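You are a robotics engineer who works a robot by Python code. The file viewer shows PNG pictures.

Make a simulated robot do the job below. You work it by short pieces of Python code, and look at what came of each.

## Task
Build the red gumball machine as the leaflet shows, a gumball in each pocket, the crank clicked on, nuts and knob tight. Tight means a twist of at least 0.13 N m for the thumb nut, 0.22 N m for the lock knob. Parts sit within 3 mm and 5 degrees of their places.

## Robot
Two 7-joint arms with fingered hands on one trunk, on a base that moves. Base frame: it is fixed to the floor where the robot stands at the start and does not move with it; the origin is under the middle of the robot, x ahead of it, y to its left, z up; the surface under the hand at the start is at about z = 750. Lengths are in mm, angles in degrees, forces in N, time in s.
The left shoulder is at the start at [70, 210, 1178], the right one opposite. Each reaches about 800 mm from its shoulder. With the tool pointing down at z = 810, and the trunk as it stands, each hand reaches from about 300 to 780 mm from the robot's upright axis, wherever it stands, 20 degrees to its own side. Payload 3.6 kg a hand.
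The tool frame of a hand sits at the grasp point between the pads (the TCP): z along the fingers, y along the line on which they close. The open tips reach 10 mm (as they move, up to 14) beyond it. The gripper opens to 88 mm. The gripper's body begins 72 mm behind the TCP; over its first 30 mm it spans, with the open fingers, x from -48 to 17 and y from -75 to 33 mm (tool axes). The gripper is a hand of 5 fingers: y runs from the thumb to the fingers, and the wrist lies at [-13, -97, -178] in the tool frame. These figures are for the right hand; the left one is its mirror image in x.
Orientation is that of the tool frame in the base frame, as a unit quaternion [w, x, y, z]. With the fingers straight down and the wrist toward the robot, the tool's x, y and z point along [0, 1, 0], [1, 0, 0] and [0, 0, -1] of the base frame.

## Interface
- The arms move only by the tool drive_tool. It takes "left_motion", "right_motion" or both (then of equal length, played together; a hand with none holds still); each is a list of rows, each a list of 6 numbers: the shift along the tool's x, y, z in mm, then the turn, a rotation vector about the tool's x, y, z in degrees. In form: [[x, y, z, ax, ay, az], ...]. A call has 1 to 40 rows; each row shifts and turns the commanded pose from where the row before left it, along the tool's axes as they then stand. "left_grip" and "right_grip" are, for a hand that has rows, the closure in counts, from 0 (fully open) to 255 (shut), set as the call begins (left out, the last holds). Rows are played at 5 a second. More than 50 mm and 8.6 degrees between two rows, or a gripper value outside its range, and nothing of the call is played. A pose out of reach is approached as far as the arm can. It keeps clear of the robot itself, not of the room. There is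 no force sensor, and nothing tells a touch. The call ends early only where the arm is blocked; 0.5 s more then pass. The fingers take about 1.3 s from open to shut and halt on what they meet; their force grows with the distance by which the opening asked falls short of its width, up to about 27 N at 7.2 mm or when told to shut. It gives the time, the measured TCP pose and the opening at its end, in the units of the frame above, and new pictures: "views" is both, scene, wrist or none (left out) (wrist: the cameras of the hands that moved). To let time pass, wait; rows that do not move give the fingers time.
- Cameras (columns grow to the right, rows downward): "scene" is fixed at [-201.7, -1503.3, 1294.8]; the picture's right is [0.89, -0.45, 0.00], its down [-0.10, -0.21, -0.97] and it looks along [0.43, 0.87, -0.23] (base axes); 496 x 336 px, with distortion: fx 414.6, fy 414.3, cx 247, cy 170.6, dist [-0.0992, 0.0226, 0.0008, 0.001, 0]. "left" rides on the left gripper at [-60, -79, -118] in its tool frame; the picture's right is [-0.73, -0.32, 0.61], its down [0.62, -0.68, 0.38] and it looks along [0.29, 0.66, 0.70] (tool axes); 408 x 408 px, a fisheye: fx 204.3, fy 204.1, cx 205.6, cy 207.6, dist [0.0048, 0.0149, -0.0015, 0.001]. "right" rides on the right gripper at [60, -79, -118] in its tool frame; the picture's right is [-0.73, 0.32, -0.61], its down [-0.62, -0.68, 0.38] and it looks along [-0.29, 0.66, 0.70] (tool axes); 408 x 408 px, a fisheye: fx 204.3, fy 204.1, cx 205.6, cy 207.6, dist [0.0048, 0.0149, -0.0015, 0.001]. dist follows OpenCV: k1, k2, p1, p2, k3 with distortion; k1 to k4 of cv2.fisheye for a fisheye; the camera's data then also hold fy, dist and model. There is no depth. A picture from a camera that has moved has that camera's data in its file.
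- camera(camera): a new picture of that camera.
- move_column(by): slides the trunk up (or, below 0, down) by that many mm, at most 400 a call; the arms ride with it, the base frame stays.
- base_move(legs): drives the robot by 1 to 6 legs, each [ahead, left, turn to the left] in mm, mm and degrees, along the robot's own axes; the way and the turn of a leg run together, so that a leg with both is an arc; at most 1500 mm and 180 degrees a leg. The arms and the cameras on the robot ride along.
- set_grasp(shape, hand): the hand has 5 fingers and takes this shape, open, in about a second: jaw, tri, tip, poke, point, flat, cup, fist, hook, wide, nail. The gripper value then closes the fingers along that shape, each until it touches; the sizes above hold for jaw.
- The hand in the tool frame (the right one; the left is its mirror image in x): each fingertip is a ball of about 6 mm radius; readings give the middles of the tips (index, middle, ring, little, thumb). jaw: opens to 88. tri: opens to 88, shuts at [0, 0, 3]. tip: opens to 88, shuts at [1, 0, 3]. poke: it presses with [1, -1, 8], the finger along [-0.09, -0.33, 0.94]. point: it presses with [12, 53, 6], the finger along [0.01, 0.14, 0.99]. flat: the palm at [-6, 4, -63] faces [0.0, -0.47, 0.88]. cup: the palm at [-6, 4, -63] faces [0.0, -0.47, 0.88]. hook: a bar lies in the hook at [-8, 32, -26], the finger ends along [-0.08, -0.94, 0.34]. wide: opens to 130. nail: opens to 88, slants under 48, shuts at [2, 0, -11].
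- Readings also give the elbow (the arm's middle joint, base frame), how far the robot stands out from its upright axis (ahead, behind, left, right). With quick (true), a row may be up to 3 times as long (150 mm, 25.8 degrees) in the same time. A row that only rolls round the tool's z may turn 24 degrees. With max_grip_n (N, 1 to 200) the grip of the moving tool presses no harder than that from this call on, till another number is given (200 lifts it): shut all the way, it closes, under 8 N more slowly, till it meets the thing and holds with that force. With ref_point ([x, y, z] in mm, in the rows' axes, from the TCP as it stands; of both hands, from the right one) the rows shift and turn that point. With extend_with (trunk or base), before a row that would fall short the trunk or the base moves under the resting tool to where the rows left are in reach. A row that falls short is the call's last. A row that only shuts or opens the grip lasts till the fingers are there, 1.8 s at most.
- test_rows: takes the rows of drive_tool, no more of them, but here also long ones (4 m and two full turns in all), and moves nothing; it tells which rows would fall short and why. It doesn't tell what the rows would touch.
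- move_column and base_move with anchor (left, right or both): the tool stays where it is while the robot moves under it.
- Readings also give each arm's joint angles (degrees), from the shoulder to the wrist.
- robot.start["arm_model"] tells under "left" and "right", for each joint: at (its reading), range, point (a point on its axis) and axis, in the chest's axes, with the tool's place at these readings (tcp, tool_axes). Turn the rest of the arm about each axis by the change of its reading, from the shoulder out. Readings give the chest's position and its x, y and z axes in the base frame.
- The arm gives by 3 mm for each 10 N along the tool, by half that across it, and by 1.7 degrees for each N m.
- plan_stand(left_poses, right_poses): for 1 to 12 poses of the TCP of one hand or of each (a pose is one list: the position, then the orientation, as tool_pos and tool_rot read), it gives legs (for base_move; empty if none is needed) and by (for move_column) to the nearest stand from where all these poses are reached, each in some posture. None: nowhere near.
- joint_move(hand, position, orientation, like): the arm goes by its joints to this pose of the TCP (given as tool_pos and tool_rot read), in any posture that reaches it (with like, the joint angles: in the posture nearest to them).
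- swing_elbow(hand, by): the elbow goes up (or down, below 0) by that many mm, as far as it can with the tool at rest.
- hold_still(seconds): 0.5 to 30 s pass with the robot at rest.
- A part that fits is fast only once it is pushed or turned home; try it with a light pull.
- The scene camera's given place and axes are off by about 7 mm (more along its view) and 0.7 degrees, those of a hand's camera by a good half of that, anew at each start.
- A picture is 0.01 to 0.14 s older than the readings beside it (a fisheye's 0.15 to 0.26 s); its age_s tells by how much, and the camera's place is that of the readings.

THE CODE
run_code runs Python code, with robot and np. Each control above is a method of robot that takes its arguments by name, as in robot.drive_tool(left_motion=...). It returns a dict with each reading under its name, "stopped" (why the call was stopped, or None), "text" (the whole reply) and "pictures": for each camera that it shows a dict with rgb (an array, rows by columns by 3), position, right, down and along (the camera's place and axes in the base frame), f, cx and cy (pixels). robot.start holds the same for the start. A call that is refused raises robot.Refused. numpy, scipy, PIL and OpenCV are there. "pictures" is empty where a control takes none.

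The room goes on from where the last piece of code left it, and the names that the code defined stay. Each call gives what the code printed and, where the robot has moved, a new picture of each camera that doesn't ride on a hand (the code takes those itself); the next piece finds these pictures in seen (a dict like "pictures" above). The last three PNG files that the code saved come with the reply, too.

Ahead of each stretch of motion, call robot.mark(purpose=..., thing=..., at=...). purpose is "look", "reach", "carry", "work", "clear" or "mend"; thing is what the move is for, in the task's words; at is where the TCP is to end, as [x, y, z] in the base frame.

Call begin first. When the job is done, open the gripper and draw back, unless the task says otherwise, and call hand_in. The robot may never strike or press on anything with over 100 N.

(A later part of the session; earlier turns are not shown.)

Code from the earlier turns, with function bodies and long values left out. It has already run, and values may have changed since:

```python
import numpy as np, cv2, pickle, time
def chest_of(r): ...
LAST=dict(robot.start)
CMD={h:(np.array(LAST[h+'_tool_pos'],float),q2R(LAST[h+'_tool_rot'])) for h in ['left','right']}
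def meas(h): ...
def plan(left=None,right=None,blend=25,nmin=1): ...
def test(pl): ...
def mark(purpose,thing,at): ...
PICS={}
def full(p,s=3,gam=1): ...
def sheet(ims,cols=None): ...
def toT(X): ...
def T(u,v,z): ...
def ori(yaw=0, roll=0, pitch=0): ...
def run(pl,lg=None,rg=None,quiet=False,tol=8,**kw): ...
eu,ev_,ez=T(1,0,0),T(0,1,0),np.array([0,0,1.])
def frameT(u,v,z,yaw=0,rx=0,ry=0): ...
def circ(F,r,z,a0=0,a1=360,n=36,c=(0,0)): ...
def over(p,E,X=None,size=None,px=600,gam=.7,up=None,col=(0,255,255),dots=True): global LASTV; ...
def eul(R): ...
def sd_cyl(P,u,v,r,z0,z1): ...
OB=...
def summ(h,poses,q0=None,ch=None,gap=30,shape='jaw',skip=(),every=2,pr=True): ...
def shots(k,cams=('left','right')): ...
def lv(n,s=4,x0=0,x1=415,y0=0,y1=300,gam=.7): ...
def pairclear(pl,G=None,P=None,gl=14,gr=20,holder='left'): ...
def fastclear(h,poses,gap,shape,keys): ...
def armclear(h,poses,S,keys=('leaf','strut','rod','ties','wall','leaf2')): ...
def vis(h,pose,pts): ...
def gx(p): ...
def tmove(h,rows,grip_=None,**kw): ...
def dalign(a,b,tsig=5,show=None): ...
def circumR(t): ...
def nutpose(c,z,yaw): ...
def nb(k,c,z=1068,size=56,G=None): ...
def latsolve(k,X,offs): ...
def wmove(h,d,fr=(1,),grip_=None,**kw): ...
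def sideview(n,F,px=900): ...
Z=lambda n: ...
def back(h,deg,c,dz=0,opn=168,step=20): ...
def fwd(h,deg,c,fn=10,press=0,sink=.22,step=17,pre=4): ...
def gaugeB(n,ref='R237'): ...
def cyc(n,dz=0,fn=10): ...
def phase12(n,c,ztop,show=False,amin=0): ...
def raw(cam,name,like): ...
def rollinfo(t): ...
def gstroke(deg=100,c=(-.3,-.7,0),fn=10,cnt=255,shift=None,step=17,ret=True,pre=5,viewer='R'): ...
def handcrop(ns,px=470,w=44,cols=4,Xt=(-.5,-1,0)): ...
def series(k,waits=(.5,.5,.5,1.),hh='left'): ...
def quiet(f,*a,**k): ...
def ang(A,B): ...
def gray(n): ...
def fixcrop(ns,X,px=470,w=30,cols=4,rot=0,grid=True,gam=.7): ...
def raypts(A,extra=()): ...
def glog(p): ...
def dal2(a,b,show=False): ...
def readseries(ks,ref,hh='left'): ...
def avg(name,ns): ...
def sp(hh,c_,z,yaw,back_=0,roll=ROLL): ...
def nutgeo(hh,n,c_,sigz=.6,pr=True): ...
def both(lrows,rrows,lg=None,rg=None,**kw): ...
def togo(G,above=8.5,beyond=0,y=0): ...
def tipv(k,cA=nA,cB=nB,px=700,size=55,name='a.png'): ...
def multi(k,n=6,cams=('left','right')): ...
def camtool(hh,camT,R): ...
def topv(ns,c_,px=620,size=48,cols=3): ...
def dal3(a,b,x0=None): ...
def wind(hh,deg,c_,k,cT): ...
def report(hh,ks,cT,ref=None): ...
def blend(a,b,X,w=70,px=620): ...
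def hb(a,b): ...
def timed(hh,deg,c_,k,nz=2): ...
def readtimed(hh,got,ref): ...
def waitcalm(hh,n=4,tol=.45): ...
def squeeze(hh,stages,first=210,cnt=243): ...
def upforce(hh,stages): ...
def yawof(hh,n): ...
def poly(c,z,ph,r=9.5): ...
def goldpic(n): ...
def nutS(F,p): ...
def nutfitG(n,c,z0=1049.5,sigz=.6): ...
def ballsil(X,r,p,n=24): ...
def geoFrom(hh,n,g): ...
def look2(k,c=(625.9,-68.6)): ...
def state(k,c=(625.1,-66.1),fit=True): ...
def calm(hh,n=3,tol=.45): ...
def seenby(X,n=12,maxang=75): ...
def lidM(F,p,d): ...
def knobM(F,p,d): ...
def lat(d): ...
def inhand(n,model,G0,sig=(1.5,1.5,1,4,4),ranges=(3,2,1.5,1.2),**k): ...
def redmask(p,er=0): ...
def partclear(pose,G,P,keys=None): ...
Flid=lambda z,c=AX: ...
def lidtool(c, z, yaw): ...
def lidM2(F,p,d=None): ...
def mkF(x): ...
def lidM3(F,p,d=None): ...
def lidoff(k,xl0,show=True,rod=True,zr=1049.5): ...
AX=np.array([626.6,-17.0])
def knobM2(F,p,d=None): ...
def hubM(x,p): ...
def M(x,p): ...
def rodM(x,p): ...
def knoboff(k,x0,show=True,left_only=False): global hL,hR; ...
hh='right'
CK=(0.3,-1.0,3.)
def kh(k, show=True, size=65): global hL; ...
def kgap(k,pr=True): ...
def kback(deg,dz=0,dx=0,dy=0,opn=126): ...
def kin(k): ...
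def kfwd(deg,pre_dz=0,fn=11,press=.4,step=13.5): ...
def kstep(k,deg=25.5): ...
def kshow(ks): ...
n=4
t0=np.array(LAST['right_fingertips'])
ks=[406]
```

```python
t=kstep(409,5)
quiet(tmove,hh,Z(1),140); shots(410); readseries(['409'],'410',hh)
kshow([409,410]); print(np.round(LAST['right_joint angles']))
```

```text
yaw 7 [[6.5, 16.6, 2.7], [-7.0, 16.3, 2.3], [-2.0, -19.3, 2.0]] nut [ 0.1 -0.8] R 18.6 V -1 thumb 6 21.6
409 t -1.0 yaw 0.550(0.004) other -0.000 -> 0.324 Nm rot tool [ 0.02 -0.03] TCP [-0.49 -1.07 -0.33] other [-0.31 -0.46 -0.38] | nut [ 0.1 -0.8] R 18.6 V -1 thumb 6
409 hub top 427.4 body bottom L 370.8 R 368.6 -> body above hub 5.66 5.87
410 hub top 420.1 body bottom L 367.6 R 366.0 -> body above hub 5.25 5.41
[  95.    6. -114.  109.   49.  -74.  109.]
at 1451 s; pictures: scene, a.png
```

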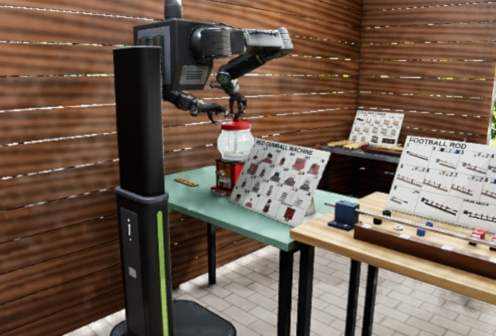

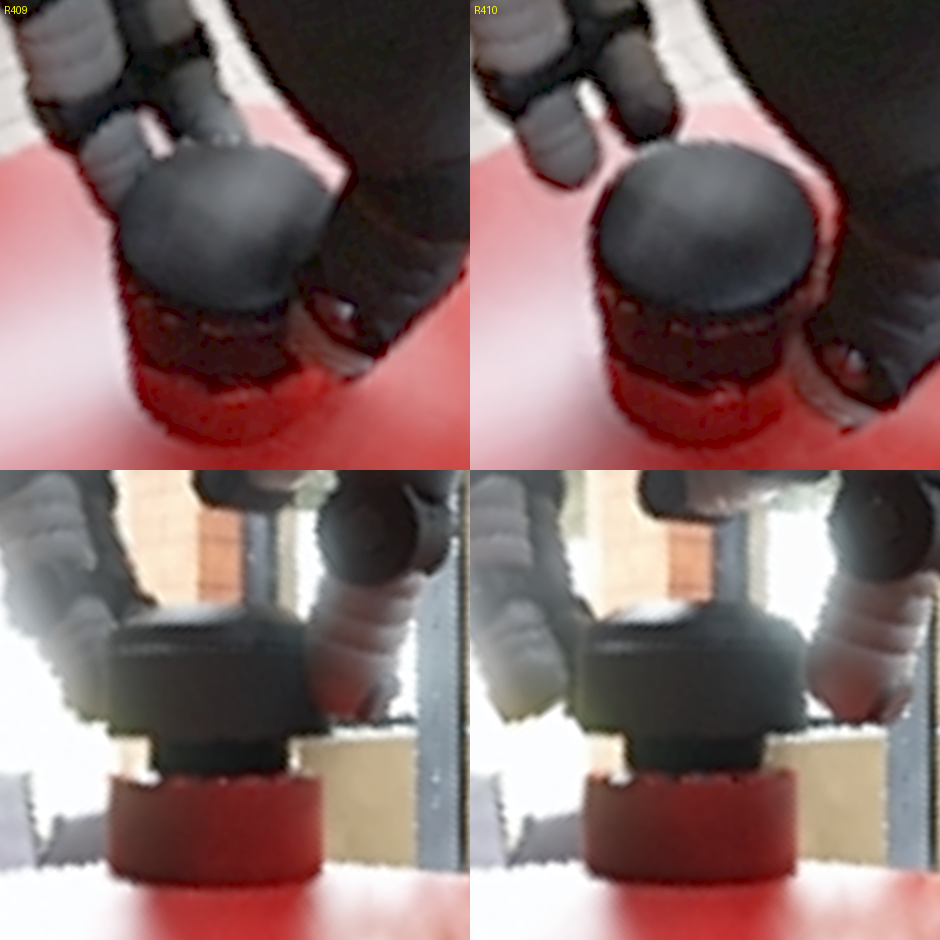

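```python
OB['kn']=lambda P:sd_cyl(P,*AX,15.6,1093,1116)
CMD['right']=(meas('right')[0],CMD['right'][1]); print(toT(CMD['right'][0]),eul(CMD['right'][1]),toT(CMD['left'][0]))
ch=chest_of(LAST)
pr0,Rr0=CMD['right']
PRe=(T(525,-175,1075),ori(35,0,-15)); PLe=(T(590,215,1030),ori(-35,10,-25))
wr=[(pr0+ez*22,Rr0,9),(T(612,-50,1150),ori(12,0,-3),22),(T(560,-140,1125),ori(27,0,-10),32),PRe+(22,)]
wl=[(T(640,150,1066),ori(-28,13,-32),14),PLe+(14,)]
pl=plan(left=wl,right=wr,blend=20); print(len(pl['left']))
SL=summ('left',pl['left'],gap=60,shape='tri',every=3); SR=summ('right',pl['right'],gap=60,shape='tri',every=2)
print(fastclear('right',pl['right'],40,'tri',['kn','lid','leaf']).round().T)
print(armclear('left',pl['left'],SL,('wall','globe')),armclear('right',pl['right'],SR,('leaf','leaf2','globe')),min(pairclear(pl,gl=60,gr=60)))
mp=np.vstack([circ(frameT(*AX,0),r_,z_,n=10) for r_,z_ in ((15,1115),(67,1060),(83,980),(90,900),(100,760))])
print(vis('right',PRe,mp),vis('left',PLe,mp)); test(pl)
```

```text
[ 628.329  -18.608 1109.6  ] [7.5 0.  0. ] [ 650.1    108.618 1073.931]
12
left
[[  43.75    72.135  -88.608  125.114  -40.895  -38.619   92.263    0.247  338.703  397.969 1303.909]
 [  42.708   77.918  -87.678  123.086  -46.191  -29.927  100.3      0.012  317.676  408.785 1324.141]
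 [  40.051   82.301  -87.097  121.152  -56.289  -23.692  110.843    0.024  300.083  414.992 1338.878]
 [  37.38    85.796  -86.724  118.486  -72.526  -19.028  127.116    0.051  286.546  418.683 1351.561]
 [  36.466   87.227  -86.985  116.846  -83.434  -17.552  137.964    0.029  281.286  419.869 1357.083]]
[((47, 0), 'lid'), ((57, 0), 'ret'), ((61, 0), 'globe'), ((63, 0), 'ties'), ((89, 0), 'kn')]
right
[[  95.563    5.921 -113.54   108.868   49.266  -74.213  108.246    0.037  562.298 -310.487 1409.539]
 [  98.285    6.809 -112.773  110.889   51.307  -74.367  107.94     0.145  560.952 -315.104 1424.463]
 [ 101.597   14.538 -114.99   123.354   44.902  -73.844  109.081    0.006  554.661 -356.848 1440.232]
 [ 101.555   25.66  -123.05   136.823   28.2    -70.992  109.219    0.04   539.323 -416.232 1433.203]
 [  96.837   36.889 -130.269  143.      10.08   -66.94   104.372    4.513  514.034 -471.728 1403.459]
 [  87.486   45.993 -133.725  143.      -7.315  -61.66    99.623    7.552  482.092 -511.443 1361.195]
 [  85.369   48.254 -134.64   143.     -11.736  -60.266   98.839    6.221  472.27  -520.521 1353.179]]
[((12, 0), 'kn'), ((21, 0), 'lid'), ((25, 0), 'rod'), ((48, 0), 'ret'), ((59, 0), 'ties')]
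[[  2.   4.  11.  19.  27.  39.  61.  85. 100. 114. 128. 135.]
 [ 15.  23.  33.  42.  49.  55.  58.  63.  67.  72.  80.  86.]
 [138. 144. 149. 148. 143. 130. 122. 118. 111. 104.  99.  98.]]
[((51, 10), 'wall'), ((157, 0), 'globe')] [((188, 0), 'globe'), ((227, 11), 'leaf'), ((260, 11), 'leaf2')] (84, 999)
1.0 0.94
12 rows: right hand would fall short: row 10, 11 (row 10: joint 4 at its end (1 is at the shoulder); short by 21.0 mm and 3.0 degrees; the last pose is in reach with the trunk moved by -350.0 mm; with extend_with the robot looks for a place from which the rows are in reach)
left fingertips at the last pose, as now bent (base frame): [[508.0, 386.0, 1038.0], [513.0, 399.0, 1041.0], [465.0, 421.0, 1074.0], [464.0, 430.0, 1080.0], [462.0, 410.0, 1017.0]]
right fingertips at the last pose, as now bent (base frame): [[562.0, 36.0, 1079.0], [573.0, 27.0, 1079.0], [560.0, -16.0, 1119.0], [566.0, -23.0, 1124.0], [538.0, -10.0, 1067.0]]
at 1451 s; pictures: scene
```

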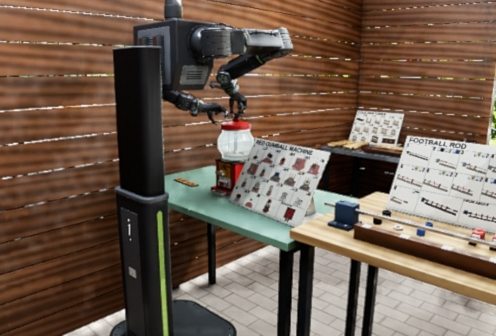

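```python
PRe=(T(612,-185,1112),ori(42,0,-16))
wr=[(pr0+ez*22,Rr0,9),(T(622,-55,1152),ori(14,0,-3),22),(T(614,-145,1135),ori(32,0,-11),30),PRe+(20,)]
pl=plan(left=wl,right=wr,blend=20); print(len(pl['left']))
SR=summ('right',pl['right'],gap=60,shape='tri',every=2)
print(fastclear('right',pl['right'],50,'tri',['kn','lid','leaf']).round().T, vis('right',PRe,mp))
t=test(pl)
if t.startswith('every row'):
    mark('clear','lock knob',PRe[0]); run(pl,lg=60,rg=60)
    shots(411)
    sheet([full(PICS['L411'],2),full(PICS['R411'],2)],2).save('a.png')
```

```text
11
right
[[  95.558    5.921 -113.542  108.866   49.261  -74.213  108.247    0.037  562.3   -310.484 1409.51 ]
 [  98.066    6.932 -112.613  110.693   51.223  -74.321  107.542    0.129  561.049 -315.732 1423.362]
 [ 101.656   16.115 -114.695  121.28    45.354  -70.709  104.846    0.008  553.11  -365.121 1440.367]
 [ 102.347   30.771 -122.125  131.18    29.176  -60.372   99.202    0.043  528.032 -441.148 1435.198]
 [ 100.961   44.731 -128.407  134.181   14.028  -46.806   91.743    0.015  488.14  -505.104 1418.017]
 [  98.178   52.994 -130.518  132.71     4.648  -35.685   87.343    0.002  457.958 -537.092 1401.364]]
[((12, 0), 'kn'), ((21, 0), 'lid'), ((25, 0), 'rod'), ((48, 0), 'ret'), ((59, 0), 'ties')]
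[[  7.   8.  14.  23.  33.  45.  63.  85.  98. 111. 118.]
 [ 18.  25.  34.  44.  54.  62.  66.  70.  73.  78.  82.]
 [140. 146. 151. 150. 145. 132. 124. 115. 105.  94.  89.]] 1.0
11 rows: every row is in reach
left fingertips at the last pose, as now bent (base frame): [[508.0, 386.0, 1038.0], [512.0, 399.0, 1041.0], [465.0, 421.0, 1074.0], [464.0, 430.0, 1080.0], [462.0, 410.0, 1017.0]]
right fingertips at the last pose, as now bent (base frame): [[645.0, 56.0, 1116.0], [657.0, 48.0, 1116.0], [648.0, 3.0, 1156.0], [655.0, -3.0, 1160.0], [626.0, 8.0, 1103.0]]
left T [ 591.558  215.176 1030.3  ] errT [1.558 0.176 0.3  ] rerr [ 0.228  0.21  -0.123] gap 66.6 
   q [36.1, 86.1, -87.3, 115.7, -83.8, -17.9, 137.8] elbowT [ 283.312  417.792 1361.4  ]
right T [ 611.359 -184.562 1111.8  ] errT [-0.641  0.438 -0.2  ] rerr [ 0.138  0.395 -0.194] gap 66.6 
   q [92.8, 54.6, -125.9, 131.9, 6.1, -35.9, 83.1] elbowT [ 452.575 -540.685 1394.7  ]
t 1453.3 chestT [ 184.867  -93.577 1401.   ] stopped None
at 1454 s; pictures: scene, a.png
```

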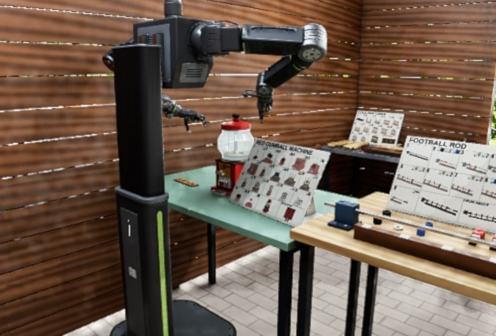

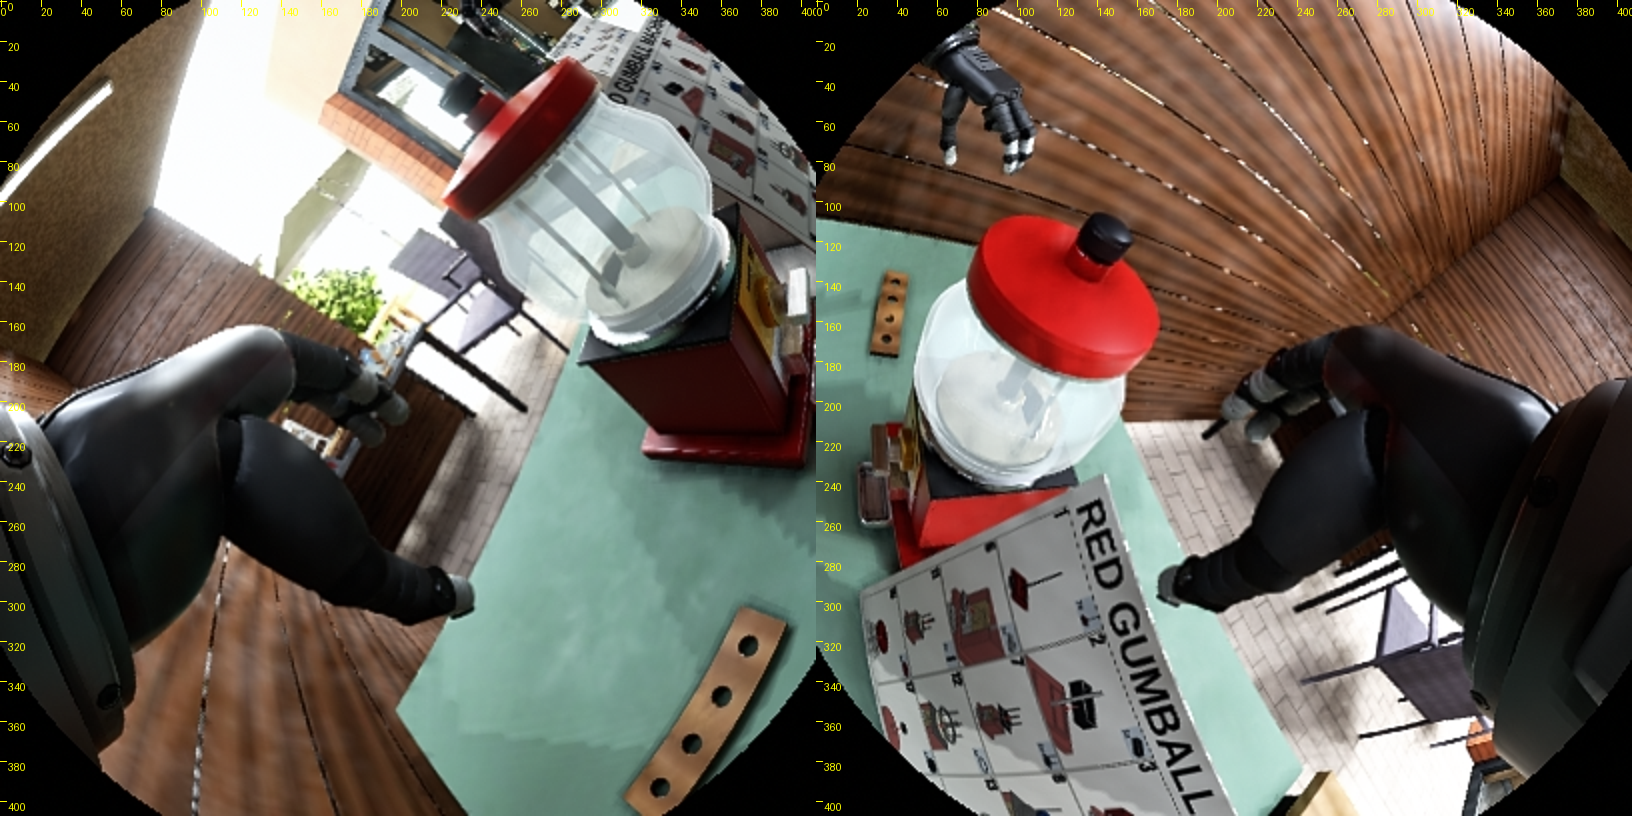

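```python
sheet([over('L411',[],X=T(*AX,940),px=900,size=420,gam=.7,up=ez),over('R411',[],X=T(*AX,960),px=900,size=420,gam=.7,up=ez)]).save('a.png')
sheet([over('R375',[],X=T(590,-18,860),px=900,size=300,gam=.6,up=ez),over('L411',[],X=T(*AX,1070),px=900,size=170,gam=.7,up=ez)]).save('b.png')
lv('R26',s=4.4).save('c.png')
```

```text
at 1454 s; pictures: a.png, b.png, c.png
```

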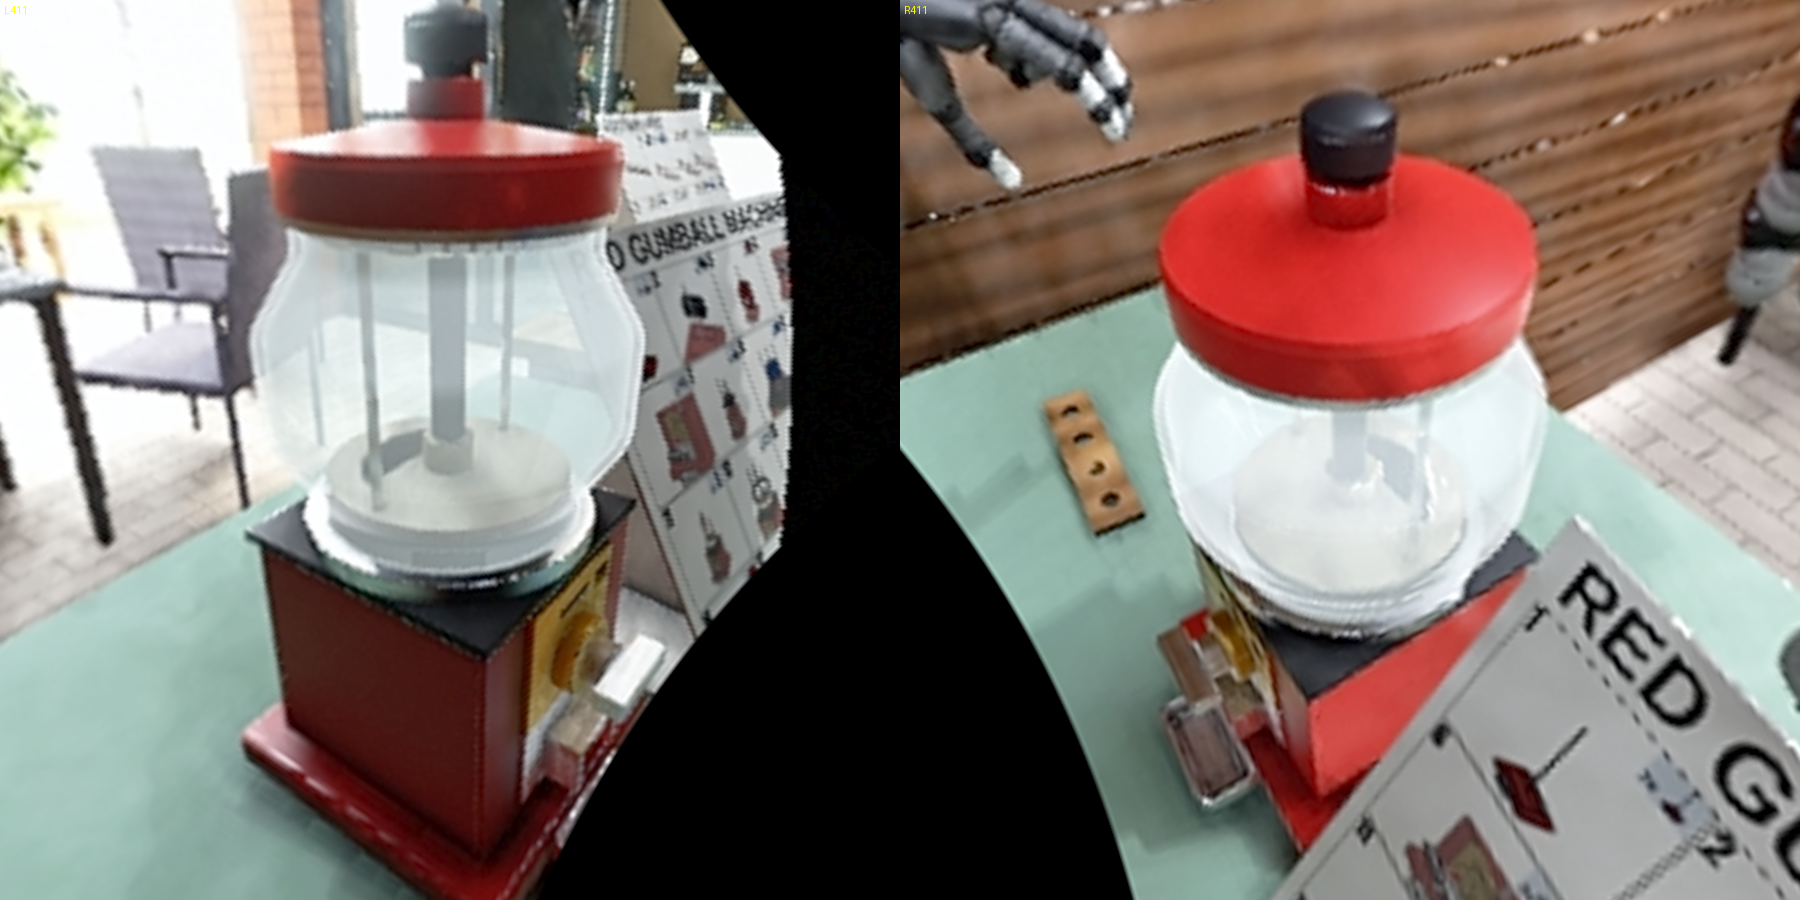

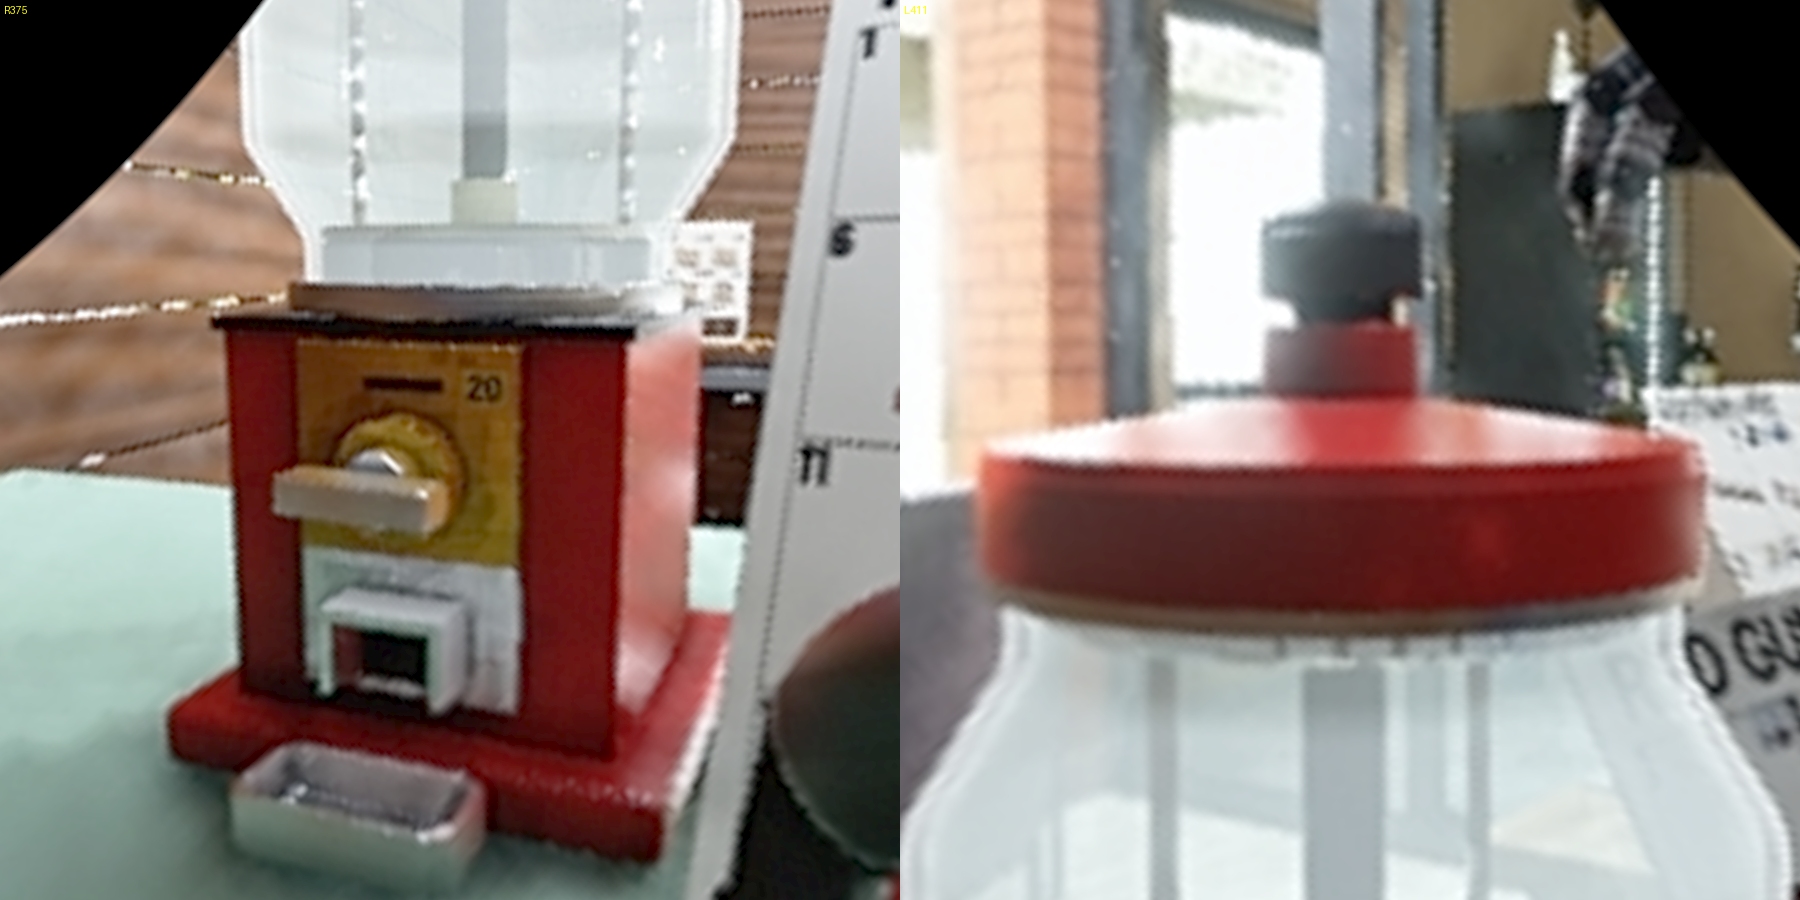

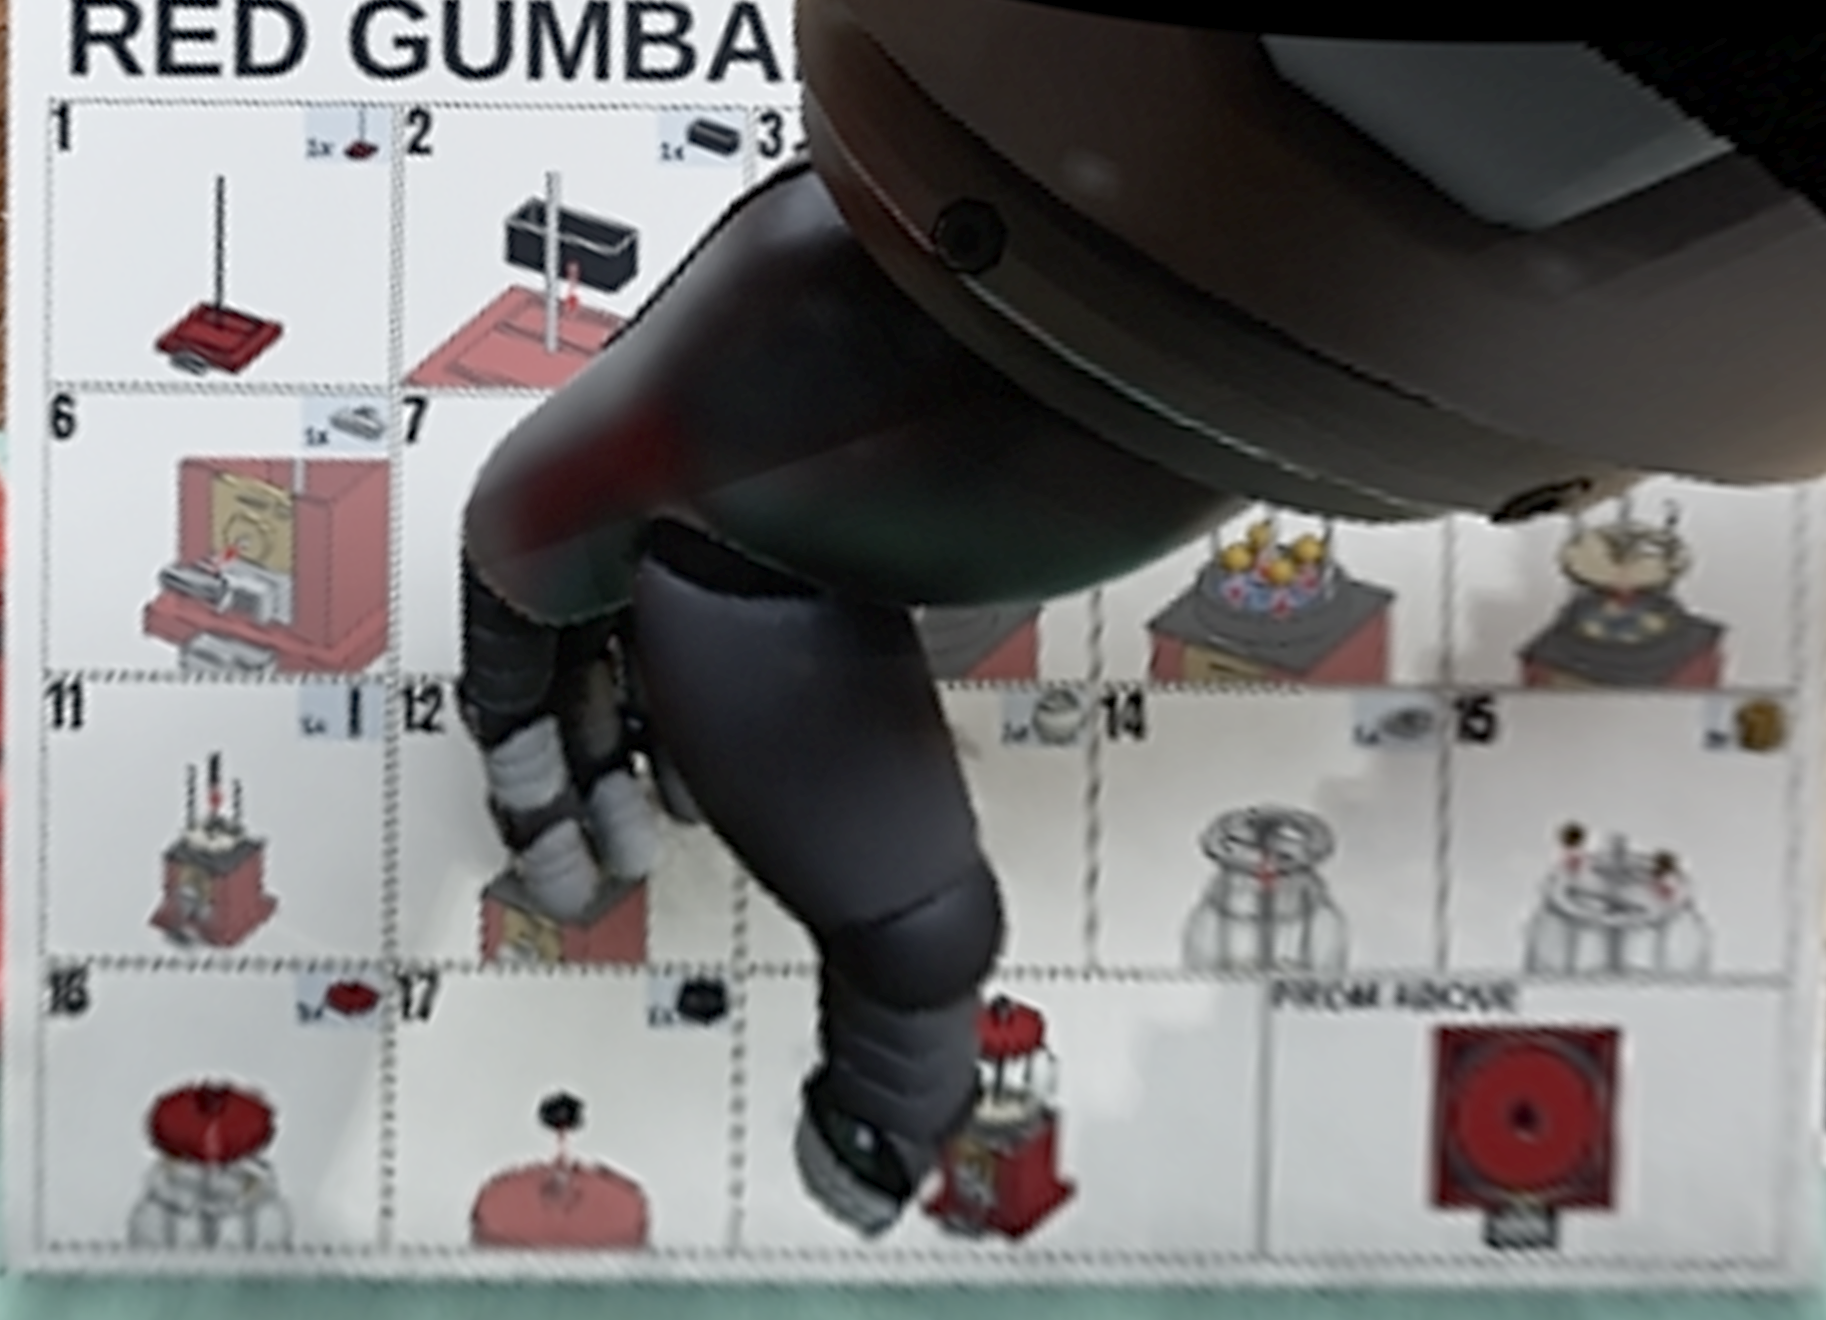

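Request:
hand_in()

```text
Handed in.
```

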